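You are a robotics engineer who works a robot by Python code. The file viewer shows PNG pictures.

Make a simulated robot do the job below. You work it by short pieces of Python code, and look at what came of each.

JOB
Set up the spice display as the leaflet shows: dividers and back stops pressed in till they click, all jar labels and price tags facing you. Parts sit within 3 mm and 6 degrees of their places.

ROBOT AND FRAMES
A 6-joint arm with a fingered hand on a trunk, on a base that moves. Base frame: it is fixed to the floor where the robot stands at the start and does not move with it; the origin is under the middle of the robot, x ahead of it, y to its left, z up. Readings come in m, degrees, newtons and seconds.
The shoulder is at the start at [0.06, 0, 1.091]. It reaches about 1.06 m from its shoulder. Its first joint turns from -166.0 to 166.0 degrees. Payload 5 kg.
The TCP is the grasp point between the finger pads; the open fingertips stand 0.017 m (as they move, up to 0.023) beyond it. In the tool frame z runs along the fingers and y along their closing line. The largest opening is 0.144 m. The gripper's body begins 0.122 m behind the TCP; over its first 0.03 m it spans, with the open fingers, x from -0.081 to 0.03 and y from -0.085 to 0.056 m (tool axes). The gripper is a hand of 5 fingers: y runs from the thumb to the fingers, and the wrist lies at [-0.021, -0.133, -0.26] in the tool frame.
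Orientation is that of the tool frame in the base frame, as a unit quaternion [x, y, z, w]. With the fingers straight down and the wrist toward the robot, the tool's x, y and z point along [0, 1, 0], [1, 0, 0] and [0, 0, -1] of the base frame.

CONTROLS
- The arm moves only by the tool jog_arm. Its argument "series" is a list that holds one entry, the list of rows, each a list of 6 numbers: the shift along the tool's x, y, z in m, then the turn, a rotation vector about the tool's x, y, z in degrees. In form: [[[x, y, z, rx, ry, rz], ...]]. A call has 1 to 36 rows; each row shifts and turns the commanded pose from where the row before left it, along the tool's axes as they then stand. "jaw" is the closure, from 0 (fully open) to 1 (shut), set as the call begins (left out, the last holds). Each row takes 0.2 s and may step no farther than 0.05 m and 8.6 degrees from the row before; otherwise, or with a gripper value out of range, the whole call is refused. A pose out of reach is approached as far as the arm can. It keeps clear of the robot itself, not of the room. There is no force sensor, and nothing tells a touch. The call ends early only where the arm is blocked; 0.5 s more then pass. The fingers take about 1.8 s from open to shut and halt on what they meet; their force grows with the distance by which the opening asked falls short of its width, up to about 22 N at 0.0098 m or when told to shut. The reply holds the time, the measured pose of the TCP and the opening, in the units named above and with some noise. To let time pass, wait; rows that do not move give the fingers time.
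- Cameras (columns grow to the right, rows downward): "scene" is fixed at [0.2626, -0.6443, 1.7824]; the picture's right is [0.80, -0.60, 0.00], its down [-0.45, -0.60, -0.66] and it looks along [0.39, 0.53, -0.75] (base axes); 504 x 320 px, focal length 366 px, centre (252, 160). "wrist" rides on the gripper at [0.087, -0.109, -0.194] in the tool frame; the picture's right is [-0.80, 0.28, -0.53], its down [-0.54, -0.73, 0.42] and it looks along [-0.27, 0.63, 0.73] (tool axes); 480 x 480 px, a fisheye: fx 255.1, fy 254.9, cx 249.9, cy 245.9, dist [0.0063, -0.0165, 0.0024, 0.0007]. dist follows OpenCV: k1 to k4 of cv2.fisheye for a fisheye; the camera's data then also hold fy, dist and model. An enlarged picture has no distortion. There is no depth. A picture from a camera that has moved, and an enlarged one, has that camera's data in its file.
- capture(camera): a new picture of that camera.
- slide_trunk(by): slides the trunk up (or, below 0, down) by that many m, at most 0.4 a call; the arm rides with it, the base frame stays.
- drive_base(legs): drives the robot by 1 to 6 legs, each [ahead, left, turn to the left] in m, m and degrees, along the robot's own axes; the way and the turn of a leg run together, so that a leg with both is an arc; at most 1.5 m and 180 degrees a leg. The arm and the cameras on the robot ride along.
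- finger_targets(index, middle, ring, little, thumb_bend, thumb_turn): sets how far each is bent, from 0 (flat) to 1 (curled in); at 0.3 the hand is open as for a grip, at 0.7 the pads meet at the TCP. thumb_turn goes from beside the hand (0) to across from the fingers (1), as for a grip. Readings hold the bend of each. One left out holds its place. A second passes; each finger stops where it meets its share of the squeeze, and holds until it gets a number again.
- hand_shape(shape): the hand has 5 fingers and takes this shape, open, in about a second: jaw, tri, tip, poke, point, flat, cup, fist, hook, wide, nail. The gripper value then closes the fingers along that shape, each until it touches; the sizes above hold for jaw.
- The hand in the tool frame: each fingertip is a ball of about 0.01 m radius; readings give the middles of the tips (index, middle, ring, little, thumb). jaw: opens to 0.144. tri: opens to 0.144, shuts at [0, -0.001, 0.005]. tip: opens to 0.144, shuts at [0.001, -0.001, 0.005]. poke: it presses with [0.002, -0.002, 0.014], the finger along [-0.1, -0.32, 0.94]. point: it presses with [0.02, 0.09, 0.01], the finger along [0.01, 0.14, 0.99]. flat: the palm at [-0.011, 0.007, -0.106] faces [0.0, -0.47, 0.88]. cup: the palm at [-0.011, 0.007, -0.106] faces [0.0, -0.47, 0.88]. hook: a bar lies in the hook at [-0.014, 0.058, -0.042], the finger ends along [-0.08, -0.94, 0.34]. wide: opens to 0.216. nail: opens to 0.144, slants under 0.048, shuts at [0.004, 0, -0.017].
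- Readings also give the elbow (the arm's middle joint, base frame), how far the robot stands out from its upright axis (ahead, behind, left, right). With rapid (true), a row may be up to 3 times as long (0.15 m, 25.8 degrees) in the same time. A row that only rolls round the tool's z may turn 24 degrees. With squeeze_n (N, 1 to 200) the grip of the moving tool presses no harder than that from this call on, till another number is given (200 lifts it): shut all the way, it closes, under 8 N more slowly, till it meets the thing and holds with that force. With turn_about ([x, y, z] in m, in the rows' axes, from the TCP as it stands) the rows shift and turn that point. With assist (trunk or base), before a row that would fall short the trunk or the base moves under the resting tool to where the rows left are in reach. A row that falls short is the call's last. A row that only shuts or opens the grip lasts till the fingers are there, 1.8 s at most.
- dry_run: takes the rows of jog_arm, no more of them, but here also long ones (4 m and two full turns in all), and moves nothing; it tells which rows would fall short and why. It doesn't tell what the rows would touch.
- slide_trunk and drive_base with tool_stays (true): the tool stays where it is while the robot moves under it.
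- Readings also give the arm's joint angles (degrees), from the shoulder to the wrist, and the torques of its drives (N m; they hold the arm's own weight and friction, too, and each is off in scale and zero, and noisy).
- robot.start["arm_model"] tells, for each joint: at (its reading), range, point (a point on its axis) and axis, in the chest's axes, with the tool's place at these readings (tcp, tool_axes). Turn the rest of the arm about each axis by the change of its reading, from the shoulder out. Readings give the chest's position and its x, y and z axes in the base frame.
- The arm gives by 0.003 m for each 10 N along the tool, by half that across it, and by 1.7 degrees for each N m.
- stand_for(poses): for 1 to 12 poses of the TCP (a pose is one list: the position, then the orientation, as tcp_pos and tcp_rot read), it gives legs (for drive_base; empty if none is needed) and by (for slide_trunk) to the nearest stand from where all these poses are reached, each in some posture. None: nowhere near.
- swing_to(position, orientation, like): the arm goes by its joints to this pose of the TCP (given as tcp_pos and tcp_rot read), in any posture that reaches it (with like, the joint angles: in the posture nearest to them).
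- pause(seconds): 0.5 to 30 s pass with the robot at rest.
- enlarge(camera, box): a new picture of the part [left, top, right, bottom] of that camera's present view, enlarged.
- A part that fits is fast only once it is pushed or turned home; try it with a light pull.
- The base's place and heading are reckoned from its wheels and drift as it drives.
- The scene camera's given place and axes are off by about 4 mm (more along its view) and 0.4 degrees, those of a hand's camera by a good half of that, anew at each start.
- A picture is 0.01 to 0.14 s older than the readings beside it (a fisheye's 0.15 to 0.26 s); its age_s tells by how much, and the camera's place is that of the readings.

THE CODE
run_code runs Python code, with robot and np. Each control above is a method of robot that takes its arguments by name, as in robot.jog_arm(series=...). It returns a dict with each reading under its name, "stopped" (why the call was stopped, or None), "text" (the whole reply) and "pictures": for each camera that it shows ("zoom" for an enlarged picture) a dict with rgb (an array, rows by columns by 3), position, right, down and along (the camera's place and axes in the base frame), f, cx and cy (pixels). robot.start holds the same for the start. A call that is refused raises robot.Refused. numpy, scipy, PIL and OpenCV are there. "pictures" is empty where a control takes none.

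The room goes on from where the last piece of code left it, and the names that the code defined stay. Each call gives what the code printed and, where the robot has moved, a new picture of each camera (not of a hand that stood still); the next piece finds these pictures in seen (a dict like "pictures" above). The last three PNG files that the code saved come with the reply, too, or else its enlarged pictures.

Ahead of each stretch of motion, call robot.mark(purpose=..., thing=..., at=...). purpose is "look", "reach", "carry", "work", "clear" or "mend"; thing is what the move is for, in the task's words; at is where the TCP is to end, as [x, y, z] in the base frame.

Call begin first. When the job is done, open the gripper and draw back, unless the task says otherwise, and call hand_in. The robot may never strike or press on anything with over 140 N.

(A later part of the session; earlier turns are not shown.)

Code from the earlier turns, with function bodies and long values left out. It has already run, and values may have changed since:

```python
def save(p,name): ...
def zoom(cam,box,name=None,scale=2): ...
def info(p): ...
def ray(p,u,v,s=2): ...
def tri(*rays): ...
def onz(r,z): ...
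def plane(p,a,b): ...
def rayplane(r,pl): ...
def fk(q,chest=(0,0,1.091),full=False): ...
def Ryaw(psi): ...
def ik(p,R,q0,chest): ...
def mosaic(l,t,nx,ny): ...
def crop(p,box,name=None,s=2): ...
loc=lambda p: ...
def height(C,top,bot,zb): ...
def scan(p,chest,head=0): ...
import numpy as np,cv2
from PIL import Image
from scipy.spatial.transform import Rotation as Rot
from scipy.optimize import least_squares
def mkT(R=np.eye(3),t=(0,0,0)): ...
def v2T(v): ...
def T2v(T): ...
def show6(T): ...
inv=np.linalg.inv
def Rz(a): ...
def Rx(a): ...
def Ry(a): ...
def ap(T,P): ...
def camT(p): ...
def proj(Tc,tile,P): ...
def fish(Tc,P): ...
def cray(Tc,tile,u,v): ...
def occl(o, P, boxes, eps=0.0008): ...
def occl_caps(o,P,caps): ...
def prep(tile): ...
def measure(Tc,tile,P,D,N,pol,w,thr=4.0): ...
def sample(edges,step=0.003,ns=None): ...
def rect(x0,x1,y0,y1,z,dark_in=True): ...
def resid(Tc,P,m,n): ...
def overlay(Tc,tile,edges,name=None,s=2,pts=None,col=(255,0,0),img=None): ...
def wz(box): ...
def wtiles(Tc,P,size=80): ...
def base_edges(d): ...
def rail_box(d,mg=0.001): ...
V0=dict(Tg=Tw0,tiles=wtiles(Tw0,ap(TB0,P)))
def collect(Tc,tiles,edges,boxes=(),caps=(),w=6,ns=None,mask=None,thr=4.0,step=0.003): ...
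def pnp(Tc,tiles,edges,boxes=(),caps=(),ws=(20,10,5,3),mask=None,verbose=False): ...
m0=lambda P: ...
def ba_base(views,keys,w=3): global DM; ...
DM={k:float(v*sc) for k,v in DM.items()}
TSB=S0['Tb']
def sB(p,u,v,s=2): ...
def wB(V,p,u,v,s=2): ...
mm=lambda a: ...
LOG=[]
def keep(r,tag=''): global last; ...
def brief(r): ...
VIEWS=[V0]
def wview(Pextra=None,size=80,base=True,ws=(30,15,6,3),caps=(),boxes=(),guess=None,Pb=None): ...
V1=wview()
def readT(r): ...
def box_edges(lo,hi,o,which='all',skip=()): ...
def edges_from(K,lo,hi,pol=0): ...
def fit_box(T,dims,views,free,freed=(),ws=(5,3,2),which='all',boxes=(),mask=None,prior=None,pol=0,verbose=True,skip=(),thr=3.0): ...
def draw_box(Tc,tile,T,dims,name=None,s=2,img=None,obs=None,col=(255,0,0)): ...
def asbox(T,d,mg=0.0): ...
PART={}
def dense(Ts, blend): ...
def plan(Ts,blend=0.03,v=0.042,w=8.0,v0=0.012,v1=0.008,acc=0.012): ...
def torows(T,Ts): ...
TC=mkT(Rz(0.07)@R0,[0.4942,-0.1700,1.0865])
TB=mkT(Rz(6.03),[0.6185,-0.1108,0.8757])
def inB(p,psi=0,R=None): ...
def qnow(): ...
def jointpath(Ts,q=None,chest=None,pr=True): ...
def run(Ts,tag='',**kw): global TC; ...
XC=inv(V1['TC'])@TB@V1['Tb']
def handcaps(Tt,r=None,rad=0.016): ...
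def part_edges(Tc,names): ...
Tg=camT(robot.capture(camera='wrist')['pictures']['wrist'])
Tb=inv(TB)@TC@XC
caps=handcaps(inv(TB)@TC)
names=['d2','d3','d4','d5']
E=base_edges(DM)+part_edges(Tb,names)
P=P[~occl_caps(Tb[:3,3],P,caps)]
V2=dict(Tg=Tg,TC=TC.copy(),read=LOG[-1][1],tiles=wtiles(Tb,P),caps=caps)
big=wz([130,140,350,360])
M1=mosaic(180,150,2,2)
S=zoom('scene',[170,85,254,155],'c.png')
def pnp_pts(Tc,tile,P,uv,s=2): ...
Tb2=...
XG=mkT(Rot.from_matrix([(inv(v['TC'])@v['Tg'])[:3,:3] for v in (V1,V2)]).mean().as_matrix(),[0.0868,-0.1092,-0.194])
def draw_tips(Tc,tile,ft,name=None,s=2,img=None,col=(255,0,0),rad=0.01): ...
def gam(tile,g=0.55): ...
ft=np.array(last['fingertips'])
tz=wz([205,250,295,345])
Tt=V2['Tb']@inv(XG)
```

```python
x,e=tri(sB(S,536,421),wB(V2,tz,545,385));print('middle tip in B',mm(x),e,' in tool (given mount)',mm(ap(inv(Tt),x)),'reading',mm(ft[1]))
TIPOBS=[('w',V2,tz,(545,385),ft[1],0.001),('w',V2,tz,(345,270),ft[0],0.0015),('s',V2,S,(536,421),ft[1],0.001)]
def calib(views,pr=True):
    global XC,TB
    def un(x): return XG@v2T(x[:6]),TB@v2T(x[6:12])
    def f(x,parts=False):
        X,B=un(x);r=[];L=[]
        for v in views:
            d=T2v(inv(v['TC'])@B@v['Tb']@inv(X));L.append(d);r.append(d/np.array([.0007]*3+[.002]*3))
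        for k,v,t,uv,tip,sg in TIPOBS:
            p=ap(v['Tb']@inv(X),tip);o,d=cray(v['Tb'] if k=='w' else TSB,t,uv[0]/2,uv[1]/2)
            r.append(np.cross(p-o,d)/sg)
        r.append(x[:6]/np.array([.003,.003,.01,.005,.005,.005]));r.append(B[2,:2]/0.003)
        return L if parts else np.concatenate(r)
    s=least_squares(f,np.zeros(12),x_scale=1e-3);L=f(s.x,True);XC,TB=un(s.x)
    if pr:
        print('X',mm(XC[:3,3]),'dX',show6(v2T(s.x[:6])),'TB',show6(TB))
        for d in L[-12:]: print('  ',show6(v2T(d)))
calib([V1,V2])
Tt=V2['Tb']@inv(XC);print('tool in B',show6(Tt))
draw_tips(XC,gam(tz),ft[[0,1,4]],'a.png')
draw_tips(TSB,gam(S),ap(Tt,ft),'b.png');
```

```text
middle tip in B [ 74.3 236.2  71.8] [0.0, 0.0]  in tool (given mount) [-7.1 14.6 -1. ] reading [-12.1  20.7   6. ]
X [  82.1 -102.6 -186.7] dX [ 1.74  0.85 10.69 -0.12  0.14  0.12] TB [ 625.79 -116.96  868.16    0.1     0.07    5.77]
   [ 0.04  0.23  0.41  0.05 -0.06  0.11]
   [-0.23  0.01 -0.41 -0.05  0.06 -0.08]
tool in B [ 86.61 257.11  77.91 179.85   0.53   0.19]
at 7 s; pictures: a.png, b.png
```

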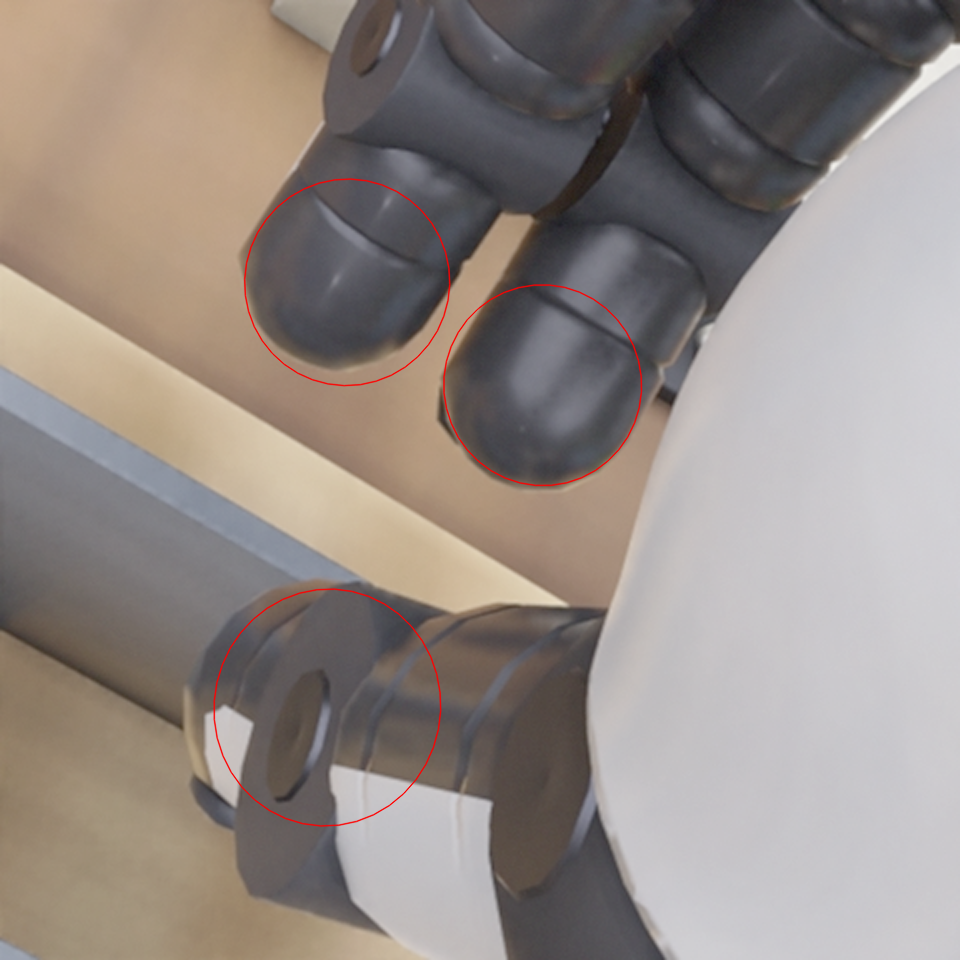

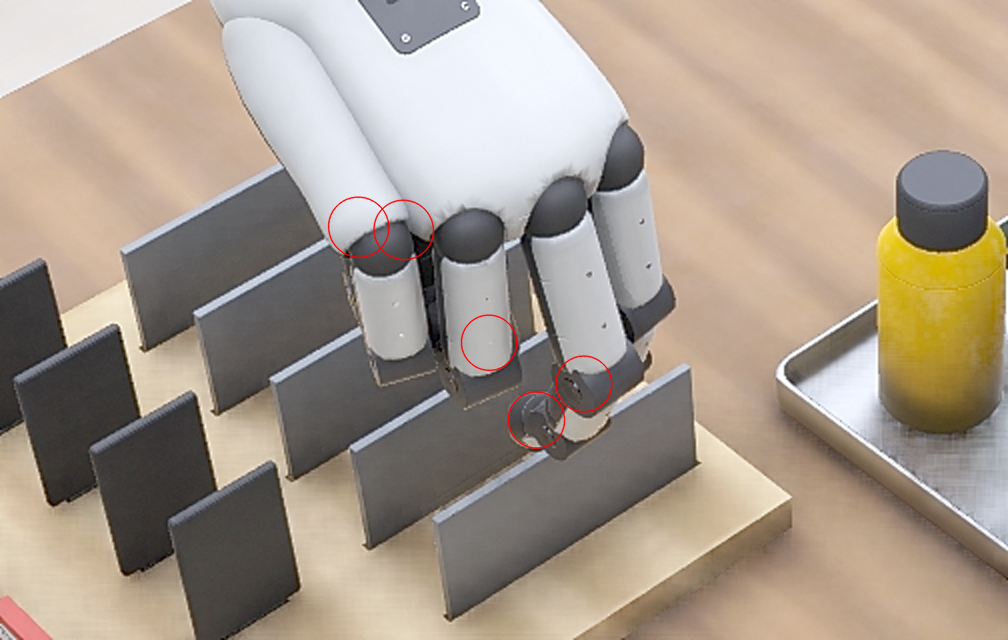

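```python
Tg_=inB([0.0947,0.2490,0.0293],-90)
Ts=plan([TC,inB([0.0947,0.2490,0.058],-90),Tg_],blend=0.012,v=0.02)
run(Ts,'down d5')
r=run([TC],'close',jaw=1.0);print(r['text'])
zoom('scene',[170,95,254,160],'a.png');zoom('wrist',[150,220,340,410],'b.png');
```

```text
down d5 t 8.4 stopped None read-cmd(tool) [ 0.19  0.97 -0.22 -0.33  0.06  0.27] w 0.019 q [-22.9  27.4 101.5 -61.5  81.5 103.9] chest z 1.0917
close t 9.7 stopped None read-cmd(tool) [ 0.17  1.17 -0.62 -0.33  0.06  0.27] w 0.0001 q [-22.9  27.4 101.6 -61.5  81.4 103.9] chest z 1.0916
t: 9.7
tcp_pos: [0.6953, 0.1391, 0.8984]
tcp_rot: [0.999, 0.048, 0.0, 0.002]
width: 0.0001
shape: tri
bend: [0.7, 0.7, 0.96, 0.97, 0.7, 1.0]
fingertips: [[0.0128, 0.0099, 0.0053], [-0.0119, 0.0089, 0.0066], [-0.0341, -0.0109, -0.0801], [-0.052, -0.012, -0.0887], [0.0002, -0.0107, 0.0036]]
joint angles: [-22.9, 27.4, 0.0, 101.6, -61.5, 81.4, 103.9]
joint torques: [0.47, -24.35, 0.22, -12.99, -1.71, 0.37, -0.24]
elbow: [0.3433, 0.1349, 1.3855]
joints allow a turn about the tool's z of: [120.0, -80.0]
trunk travel left (down, up): [-0.5, 0.09]
robot x, y, heading: [0.0993, 0.0597, -0.4]
stands out: [0.686, 0.319, 0.319, 0.319]
chest position: [0.1017, 0.0602, 1.0916]
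chest axes: [[1.0, -0.0013, -0.0011], [0.0013, 1.0, -0.0009], [0.0011, 0.0009, 1.0]]
at 10 s; pictures: scene, wrist, a.png, b.png
```

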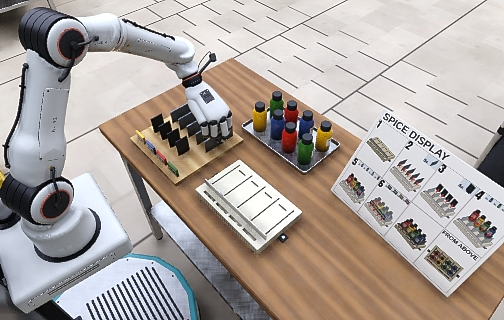

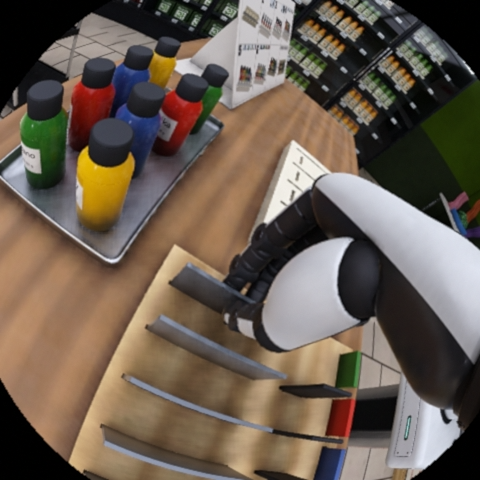

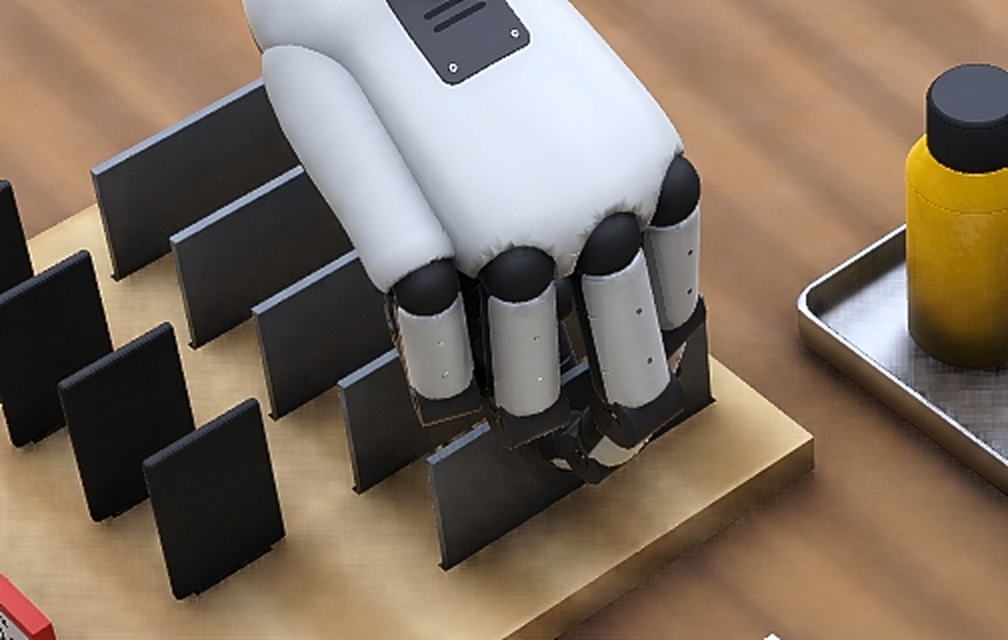

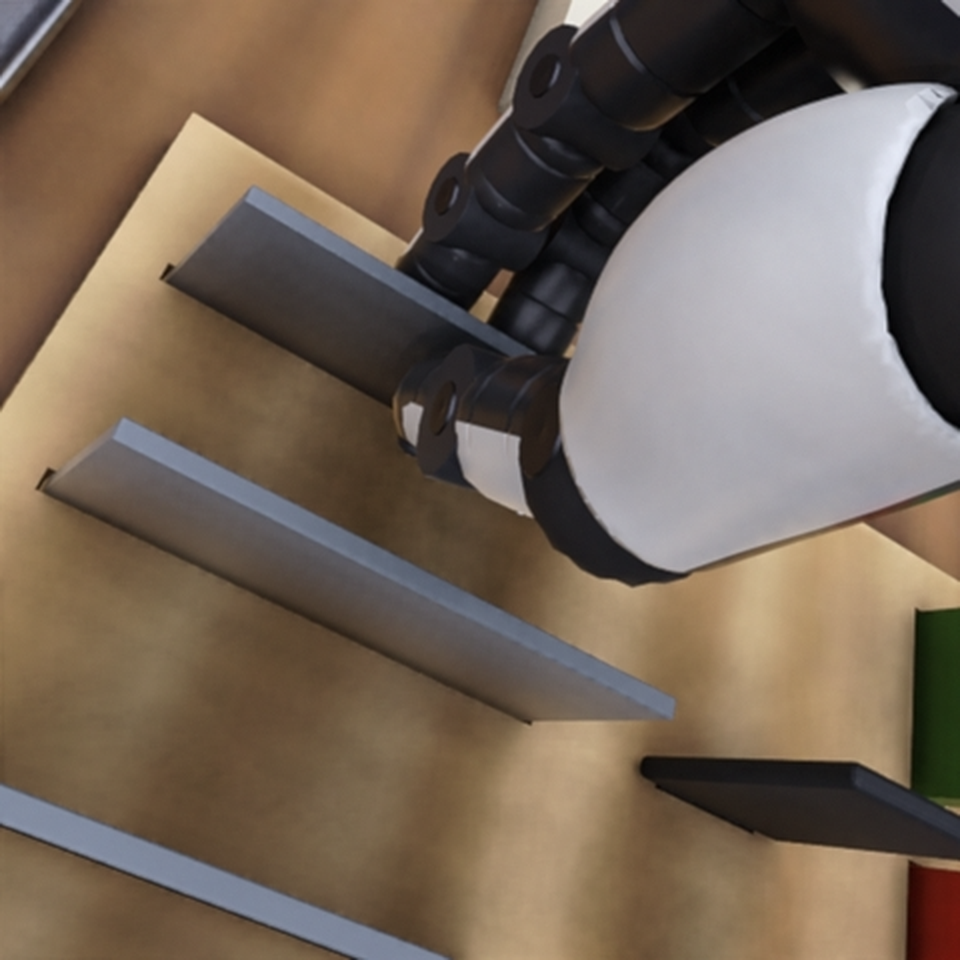

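```python
def wview(names=(),extraP=None,ws=(14,8,4,3),boxes=(),usebase=True,store=True,size=80,roi=None):
    Tg=camT(robot.capture(camera='wrist')['pictures']['wrist']);Tb=inv(TB)@TC@XC
    caps=handcaps(inv(TB)@TC)
    E=(base_edges(DM) if usebase else [])+part_edges(Tb,names);P=sample(E)[0]
    bx=[rail_box(DM)]+[asbox(*PART[n],0.0003*(n not in names)) for n in PART]+list(boxes)
    P=P[~occl_caps(Tb[:3,3],P,caps)&~occl(Tb[:3,3],P,bx)]
    if extraP is not None: P=np.vstack([P,extraP])
    V=dict(Tg=Tg,TC=TC.copy(),read=LOG[-1][1],tiles=wtiles(Tb,P,size),caps=caps,boxes=bx[1:])
    V['Tb'],o=pnp(Tb,V['tiles'],E,bx,caps,ws=ws)
    V['Tt']=V['Tb']@inv(XC);V['o']=o
    print('wrist pnp n',len(o['res']),'med',np.median(abs(o['res'])).round(2),'inl',(abs(o['res'])<1).mean().round(2),'tool-cmd (tool axes)',show6(inv(TC)@TB@V['Tt']),'tiles',len(V['tiles']))
    if store: VIEWS.append(V)
    return V
V3=wview(['d3','d4','d2'])
V3['jtiles']=[wz([5,75,85,195]),wz([60,115,150,235]),wz([55,55,145,155]),wz([140,70,230,160]),wz([100,30,190,120])]
T,d,obs=fit_box(*PART['d5'],[(V3['Tb'],V3['tiles']+[wz([160,250,260,330])],V3['caps']),(TSB,[mosaic(170,100,1,1)],V3['caps'])],free=range(6),skip=[(0,0,0),(0,1,0),(1,0,0),(1,1,0)])
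print('in tool',show6(inv(V3['Tt'])@T@mkT(Rx(180))))
del PART['d5']
```

```text
wrist pnp n 800 med 0.32 inl 0.79 tool-cmd (tool axes) [-0.06  0.36 -0.61 -0.26 -0.11  0.13] tiles 8
   fit [(91, 0.18, 0.99), (55, 0.16, 1.0)] [ 94.79 250.11  37.92  -0.86   0.19   0.  ] [119.7   4.   50. ]
in tool [ 0.14 -1.43 -8.01 -0.6  -0.07 -0.13]
at 10 s; pictures: 114_zoom.png, 115_zoom.png, 116_zoom.png
```

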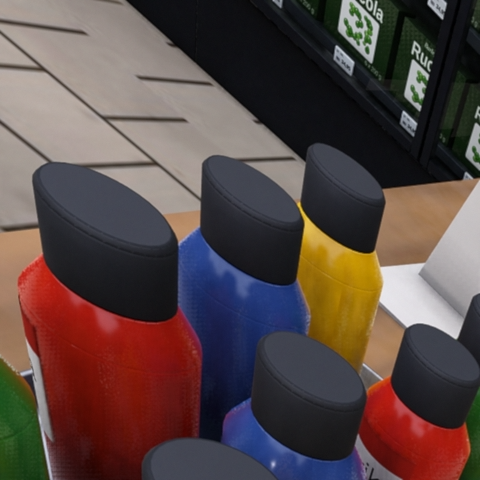

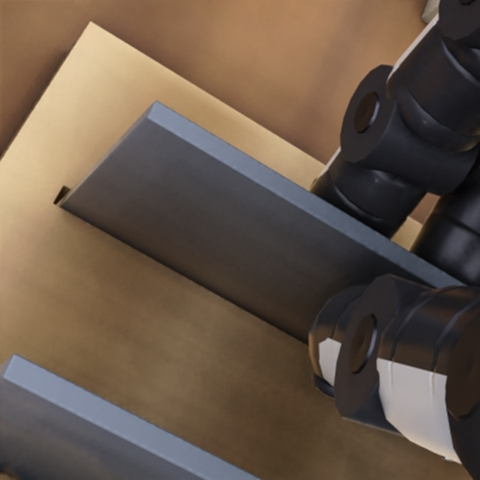

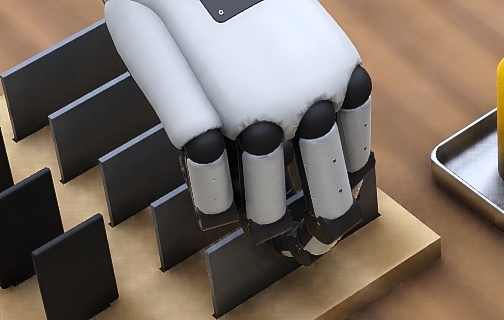

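```python
SLOTY=[0.12,0.06,0,-0.06,-0.12];SX=0.015
Tgoal=inB([SX,-0.121,0.070],-90)
Ts=plan([TC,inB([0.0947,0.2490,0.100],-90),inB([SX,-0.121,0.098],-90),Tgoal],blend=[(0.035,0.05),(0.05,0.014)],v0=0.008)
jointpath(Ts);print(robot.dry_run(series=[torows(TC,Ts)])['text'].split('\n')[0])
print(np.array([mm((inv(TB)@T)[:3,3]) for T in Ts]))
robot.mark(purpose='carry',thing='first divider',at=list(inB([SX,-0.121,0.040])[:3,3]))
run(Ts,'carry d5')
zoom('scene',[230,170,314,250],'a.png');zoom('wrist',[140,210,330,400],'b.png');
```

```text
rows 16 end [ 20.  17. 111. -63.  54.  83.] max step [5. 3. 3. 1. 4. 3.] min|j5| 54.0 elbow 100.0 112.0 err 0.0
every row is in reach
[[  94.7  249.    38.5]
 [  94.7  249.    55.4]
 [  94.1  246.3   79.6]
 [  88.8  221.6   97.6]
 [  80.6  183.6   99.6]
 [  72.2  144.4   99.4]
 [  63.7  105.2   99.2]
 [  55.3   66.1   99. ]
 [  46.8   26.9   98.8]
 [  38.5  -12.    98.6]
 [  31.   -46.7   98.4]
 [  24.7  -76.    98.2]
 [  19.5  -99.9   96.5]
 [  15.8 -117.5   90.5]
 [  15.  -121.    78.1]
 [  15.  -121.    70. ]]
carry d5 t 14.0 stopped None read-cmd(tool) [-2.44  1.51 -0.96  0.02  0.07  0.04] w 0.0001 q [ 20.   16.2 111.4 -63.   53.6  83.2] chest z 1.0909
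at 14 s; pictures: scene, wrist, a.png, b.png
```

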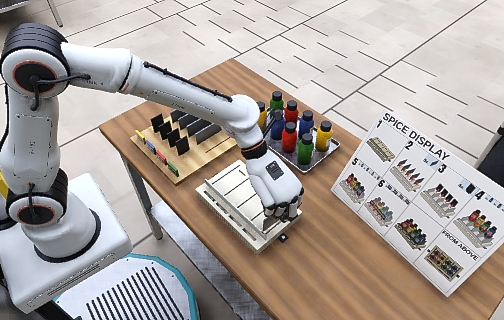

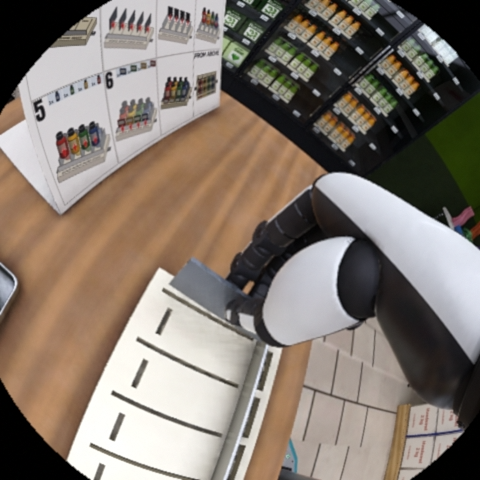

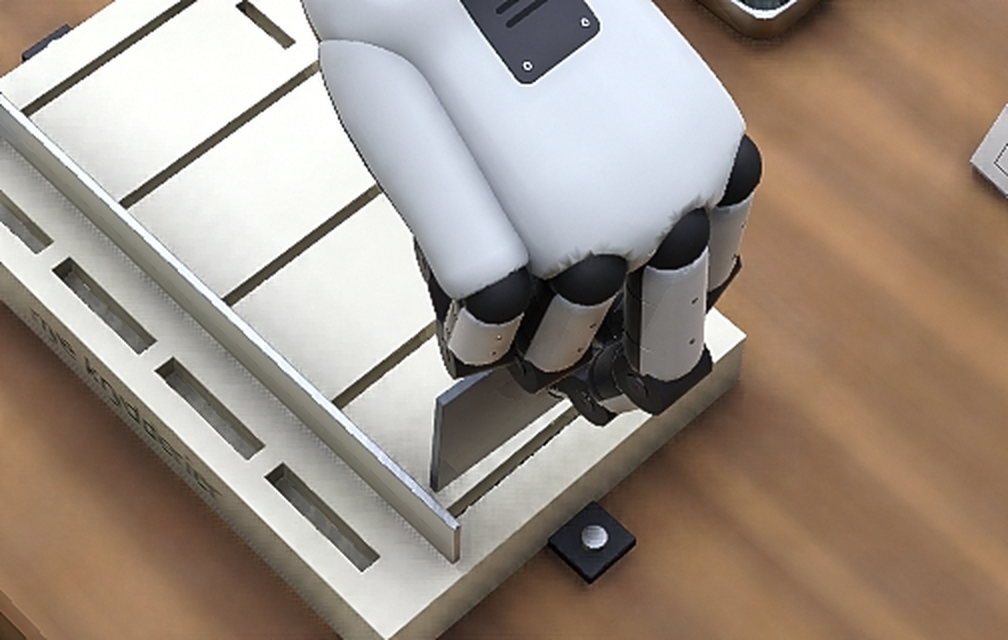

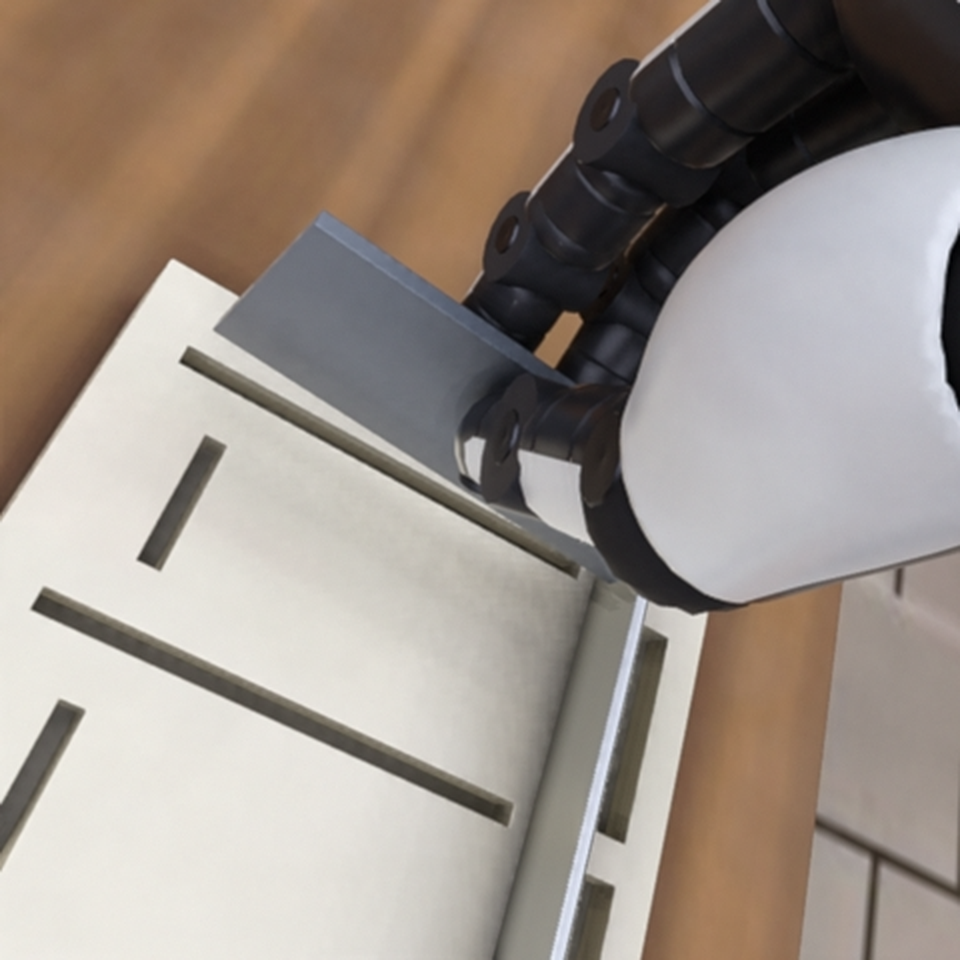

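```python
Sa=zoom('scene',[230,170,314,250]);Wa=zoom('wrist',[140,210,330,400])
Th_=inv(TB)@TC@mkT(Rx(180),[0,-0.0014,-0.008])
corn=lambda T,d:ap(T,[(sx*d[0]/2,sy*d[1]/2,-sz*d[2]) for sx in(-1,0,1) for sy in(-1,1) for sz in(0,1)])
V4=wview(extraP=corn(Th_,(0.12,0.004,0.062)),boxes=[asbox(Th_,(0.124,0.012,0.068))])
def f(x):
    T=Th_@v2T(x[:6]);h=0.062+x[6];r=[]
    for Tc,t,P,uv in [(V4['Tb'],Wa,(0.06,-0.002,0),(323,211)),(V4['Tb'],Wa,(0.06,0.002,-h),(214,329)),(TSB,Sa,(-0.06,0.002,0),(435,399)),(TSB,Sa,(-0.06,-0.002,-h),(437,491))]:
        r+=list(proj(Tc,t,ap(T,P))*2-uv)
    return np.r_[r,x[:6]*30]
s=least_squares(f,np.zeros(7),x_scale=1e-3);print(s.fun.round(1),show6(Th_@v2T(s.x[:6])),0.062+s.x[6])
T=Th_@v2T(s.x[:6]);d=np.array([0.12,0.004,0.062+s.x[6]])
S6=mosaic(230,190,1,1);W6=[wz([165,245,245,325]),wz([215,285,295,365])]
caps=handcaps(V4['Tt'],rad=0.014)
T,d,obs=fit_box(T,d,[(V4['Tb'],W6,caps),(TSB,[S6],caps)],free=range(6),freed=(2,),ws=(6,4,3))
draw_box(V4['Tb'],W6[0],T,d,'a.png',obs=obs[0]);draw_box(TSB,S6,T,d,'b.png',obs=obs[1]);draw_box(V4['Tb'],W6[1],T,d,'c.png',obs=obs[0]);
```

```text
wrist pnp n 1105 med 0.2 inl 0.99 tool-cmd (tool axes) [-0.76  0.24  0.64  0.02 -0.12  0.03] tiles 11
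[ 0.1  0.2  0.  -0.1  0.2 -0.2  0.1  0.1 -0.  -0.1  0.   1.3 -0.4 -1.4] [  13.45 -121.57   78.22    2.53   -0.72   -2.69] 0.05760420716779531
   fit [(148, 0.17, 0.89), (87, 0.52, 0.97)] [  13.62 -121.96   77.56    2.64   -0.45   -3.31] [120.     4.    59.68]
at 14 s; pictures: a.png, b.png, c.png
```

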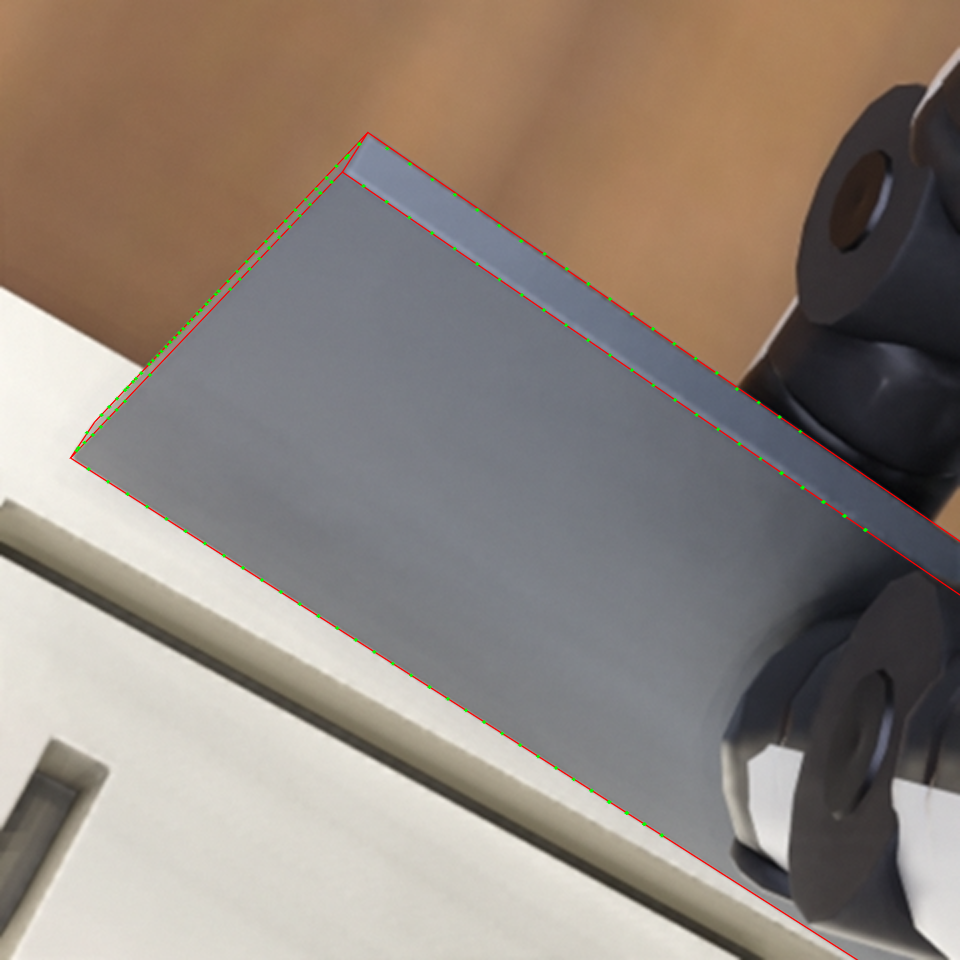

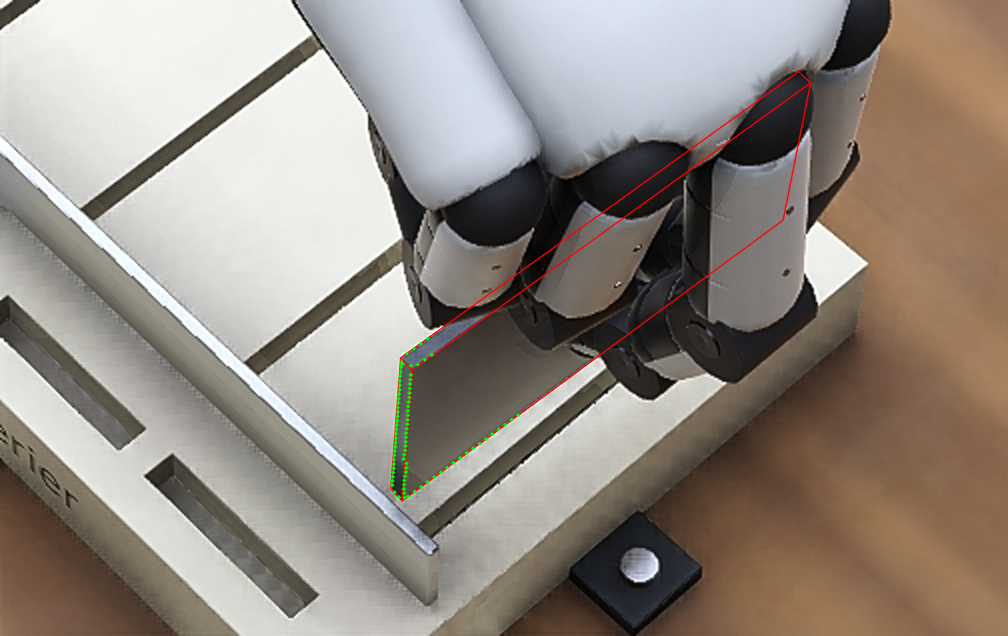

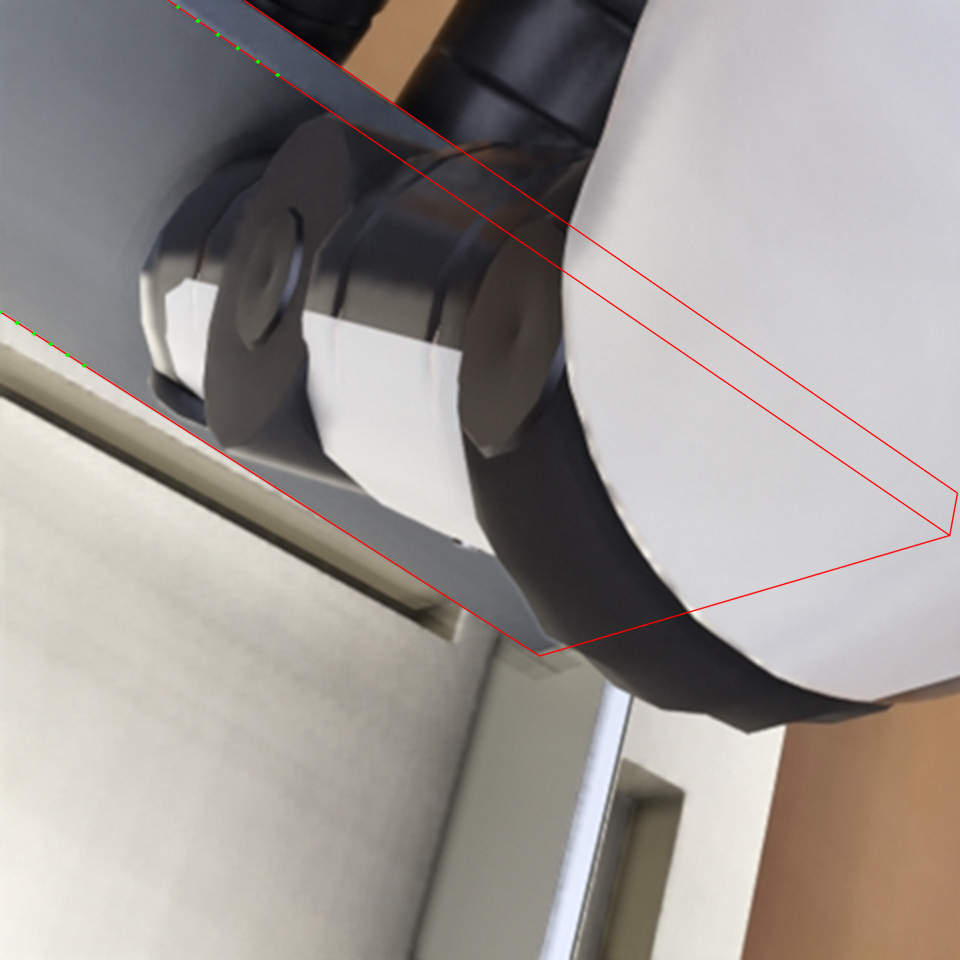

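```python
def base_edges(d):
    E=rect(-d['Lx']/2,d['Lx']/2,-d['Ly']/2,d['Ly']/2,0,False)
    for i in range(5):
        y=(2-i)*d['pitch'];E+=rect(d['dx0'],d['dx1'],y-d['dw']/2,y+d['dw']/2,0)
    for i in range(4):
        y=(1.5-i)*d['pitch']
        E+=rect(d['bx']-d['bt']/2,d['bx']+d['bt']/2,y-d['bw']/2,y+d['bw']/2,0)
        E+=rect(d['tx']-d['tt']/2,d['tx']+d['tt']/2,y-d['tw']/2,y+d['tw']/2,0)
    return E
S1=dict(Tb=TSB.copy(),tiles=[M1])
V4['boxes']=[asbox(T,d,0.001)]
keys=['Lx','Ly','dw','dx0','dx1','bx','bt','bw','tx','tt','tw']
ba_base([V0,V1,V4,S1],keys);ba_base([V0,V1,V4,S1],keys)
print('scene change',show6(S1['Tb']@inv(TSB)))
TSB_old=TSB.copy();TSB=S1['Tb']
for which in ('all','sil'):
    T2,d2,obs=fit_box(T,(0.12,0.004,0.06),[(V4['Tb'],W6,caps),(TSB,[S6],caps)],free=range(6),ws=(4,3),which=which)
    print('bottom ends',mm(ap(T2,[(-0.06,0,-0.06),(0.06,0,-0.06)])).tolist())
    for o in obs:
        P=o['P'][o['i']];lo,hi=(-.06,-.002,-.06),(.06,.002,0)
        r_=resid(inv(T2)@o['Tc'],P,o['m'],o['n'])*o['f']
        print([(o['K'][e],int((o['eid'][o['i']]==e).sum()),float(np.median(r_[o['eid'][o['i']]==e]).round(2))) for e in np.unique(o['eid'][o['i']])])
calib([V1,V2,V3,V4])
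```

```text
med 0.11573432690820504 {'Lx': np.float64(179.95), 'Ly': np.float64(279.95), 'pitch': 60.0, 'dw': np.float64(4.93), 'dx1': np.float64(75.49), 'dx0': np.float64(-45.4), 'bx': np.float64(58.49), 'bt': np.float64(5.85), 'bw': np.float64(30.88), 'tx': np.float64(-74.06), 'tt': np.float64(8.95), 'tw': np.float64(50.94), 'rx': -51.68, 'rt': 2.9, 'rh': 23.52, 'rl': 133.94}
med 0.11542416619631844 {'Lx': np.float64(179.95), 'Ly': np.float64(279.95), 'pitch': 60.0, 'dw': np.float64(4.93), 'dx1': np.float64(75.49), 'dx0': np.float64(-45.4), 'bx': np.float64(58.49), 'bt': np.float64(5.85), 'bw': np.float64(30.88), 'tx': np.float64(-74.06), 'tt': np.float64(8.94), 'tw': np.float64(50.94), 'rx': -51.68, 'rt': 2.9, 'rh': 23.52, 'rl': 133.94}
scene change [-0.15 -0.17  0.33 -0.02 -0.01 -0.  ]
   fit [(150, 0.18, 0.89), (89, 0.48, 0.98)] [  13.71 -121.85   77.82    2.44   -0.39   -3.32] [120.   4.  60.]
bottom ends [[-45.7, -115.8, 17.5], [74.1, -122.8, 18.2]]
[((0, 0, 1, 1), 20, -0.19), ((0, 1, 0, 1), 37, -0.02), ((0, 1, 1, 2), 29, -0.03), ((1, 1, 0, 1), 2, -0.18), ((1, 1, 1, 2), 2, 1.25), ((2, 1, 0, 1), 30, -0.2), ((2, 1, 1, 2), 30, 0.37)]
[((0, 0, 0, 1), 18, -0.19), ((0, 0, 1, 2), 3, -0.13), ((0, 1, 1, 1), 4, -0.68), ((1, 0, 0, 1), 2, -0.18), ((1, 0, 1, 2), 2, 0.64), ((2, 0, 0, 2), 30, 0.48), ((2, 0, 1, 1), 30, -0.51)]
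   fit [(90, 0.18, 1.0), (54, 0.35, 1.0)] [  13.64 -121.82   77.93    2.42   -0.49   -3.17] [120.   4.  60.]
bottom ends [[-45.7, -116.0, 17.5], [74.1, -122.6, 18.4]]
[((0, 0, 1, 1), 21, -0.24), ((0, 1, 0, 1), 37, 0.02), ((1, 1, 0, 1), 2, -0.29), ((2, 1, 0, 1), 30, -0.04)]
[((0, 0, 0, 1), 18, -0.34), ((0, 1, 1, 1), 4, -0.44), ((1, 0, 0, 1), 2, -0.09), ((2, 0, 1, 1), 30, -0.36)]
X [  82.  -103.  -186.4] dX [ 1.49  1.28 10.71 -0.01  0.21  0.1 ] TB [ 626.2  -116.96  868.15    0.05    0.02    5.86]
   [ 0.03  0.27  0.49  0.08 -0.05  0.07]
   [-0.2  -0.23 -0.32  0.02  0.14 -0.12]
   [ 0.03  0.15 -0.53 -0.19 -0.03  0.09]
   [-0.09  0.08  0.36  0.07 -0.06 -0.01]
at 14 s; pictures: none, as the robot has not moved
```

```python
DM.update(Lx=.18,Ly=.28,dw=.00494,dx1=.07547,dx0=-.04547,bx=.0585,bt=.0059,bw=.0309,tx=-.074,tt=.00894,tw=.05094)
DD=np.array([0.12,0.004,0.06])
def stile(P):
    uv=proj(TSB,dict(f=366.3,cx=252,cy=160),np.array(P));c=(uv.min(0)+uv.max(0))/2
    l,t=int(round(c[0]-42)),int(round(c[1]-26.5))
    return robot.enlarge(camera='scene',box=[l,t,l+84,t+53])['pictures']['zoom']
def wtile(Tc,P,size=80):
    uv=fish(Tc,np.array(P));c=(uv.min(0)+uv.max(0))/2;size=max(size,(uv.max(0)-uv.min(0)).max()+10);l=np.clip(c-size/2,0,480-size)
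    return wz([*l,*(l+size)])
def held(Tp,dims,ws=(6,4,3),draw=True,names=(),which='all',zmin=0.0005):
    V=wview(names,boxes=[asbox(Tp,dims,0.002)],ws=(8,4,3))
    c=corn(Tp,dims);Sx=stile(c)
    Wx=[wtile(V['Tb'],c[4:]),wtile(V['Tb'],c[:8])] if dims[0]>0.1 else [wtile(V['Tb'],c)]
    caps=handcaps(V['Tt'],rad=0.014);bx=[rail_box(DM)]+[asbox(*PART[n],0.0005) for n in PART]+[(np.eye(4),(-.09,-.14,-.03),(.09,.14,zmin))]
    T,d,obs=fit_box(Tp,dims,[(V['Tb'],Wx,caps),(TSB,[Sx],caps)],free=range(6),ws=ws,boxes=bx,which=which)
    print('   bottom ends',mm(ap(T,[(-dims[0]/2,0,-dims[2]),(dims[0]/2,0,-dims[2])])).tolist(),' in tool',show6(inv(V['Tt'])@T@mkT(Rx(180))))
    if draw:
        a=draw_box(V['Tb'],Wx[0],T,dims,obs=obs[0]);b=draw_box(TSB,Sx,T,dims,obs=obs[1],s=3)
        Image.fromarray(np.hstack([a,b[:,276:1236]])).save('a.png')
    V['Wx']=Wx;V['Sx']=Sx
    return T,V
def toolfor(Tmeas,Tdes,T=None): return TB@Tdes@inv(Tmeas)@inv(TB)@(TC if T is None else T)
Tp=T2.copy();Tdes=mkT(np.eye(3),[SX,-0.12,0.062])
run(plan([TC,toolfor(Tp,Tdes)],v=0.008,w=2,v0=0.005,v1=0.004),'align')
Tp,V5=held(Tdes,DD)
```

```text
align t 15.1 stopped None read-cmd(tool) [-1.75  1.75 -0.04  0.07 -0.14  0.34] w 0.0001 q [ 18.9  17.1 113.9 -68.4  50.8  88.4] chest z 1.0909
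wrist pnp n 965 med 0.17 inl 0.99 tool-cmd (tool axes) [ 0.42 -1.32  0.93 -0.03 -0.19  0.11] tiles 10
   fit [(135, 0.22, 0.78), (82, 0.37, 0.89)] [  15.29 -119.21   60.06   -1.47    0.97   -0.74] [120.   4.  60.]
   bottom ends [[-45.7, -120.0, 1.1], [74.3, -121.5, -0.9]]  in tool [-0.92  1.24 -7.05  0.98 -0.3   3.7 ]
at 15 s; pictures: scene, wrist, a.png
```

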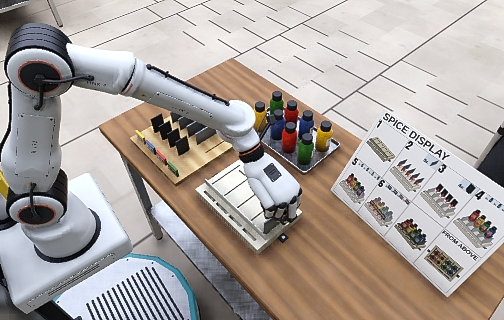

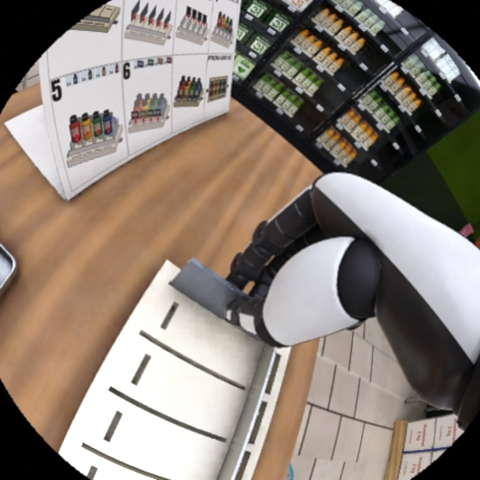

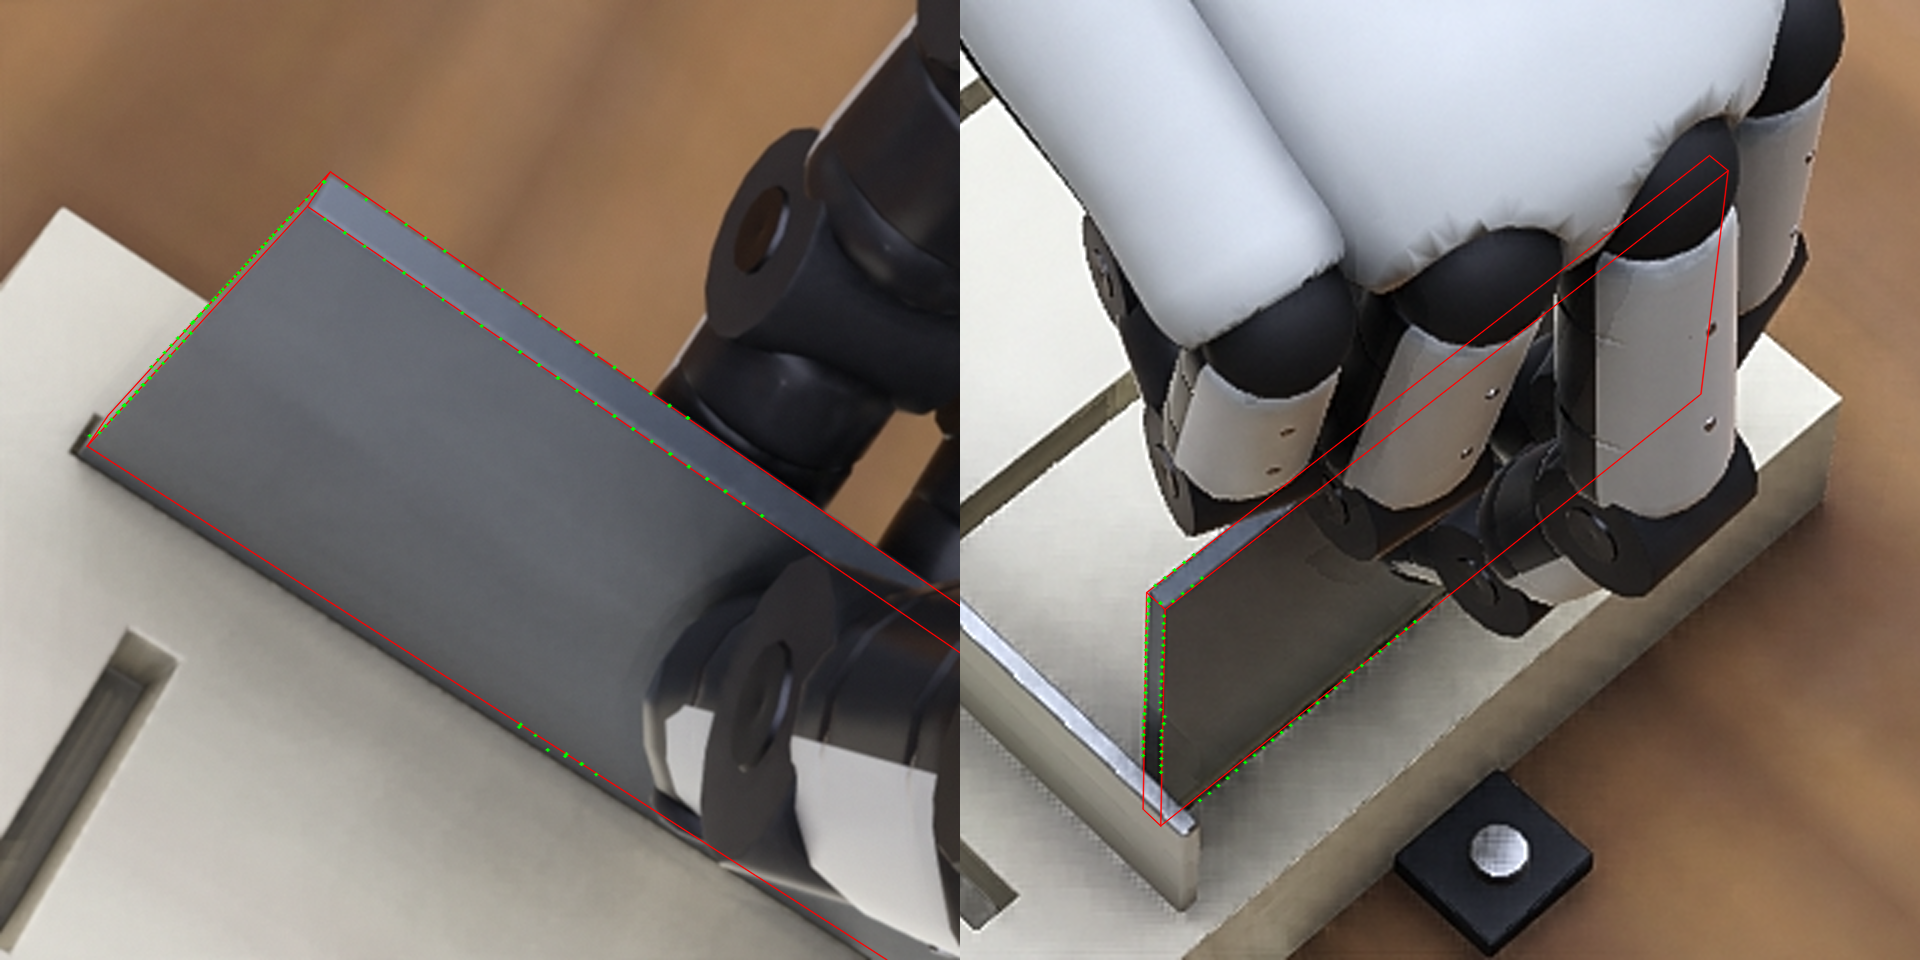

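```python
INC=inv(V4['Tb'])@T2
V6=wview(boxes=[asbox(Tdes,DD,0.002)],ws=(8,4,3),store=False)
print('moved since',show6(inv(V5['Tt'])@V6['Tt']))
Tp=V6['Tb']@INC;print(show6(Tp),mm(ap(Tp,[(-.06,0,-.06),(.06,0,-.06)])).tolist())
W=wz([160,250,240,330]);S_=stile(corn(Tp,DD))
a=draw_box(V6['Tb'],W,Tp,DD);b=draw_box(TSB,S_,Tp,DD,s=3)
Image.fromarray(np.hstack([a,b[:,276:1236]])).save('a.png')
Image.fromarray(np.hstack([cv2.resize(gam(W)['rgb'],None,fx=2,fy=2,interpolation=cv2.INTER_CUBIC),cv2.resize(gam(S_)['rgb'],None,fx=3,fy=3,interpolation=cv2.INTER_CUBIC)[:,276:1236]])).save('b.png')
```

```text
wrist pnp n 965 med 0.16 inl 0.99 tool-cmd (tool axes) [ 0.43 -1.32  0.93 -0.04 -0.19  0.11] tiles 10
moved since [ 0.   -0.01 -0.01 -0.01 -0.    0.  ]
[  15.46 -118.58   61.37   -0.11    0.12   -0.13] [[-44.7, -118.6, 1.5], [75.3, -118.8, 1.2]]
at 15 s; pictures: a.png, b.png
```

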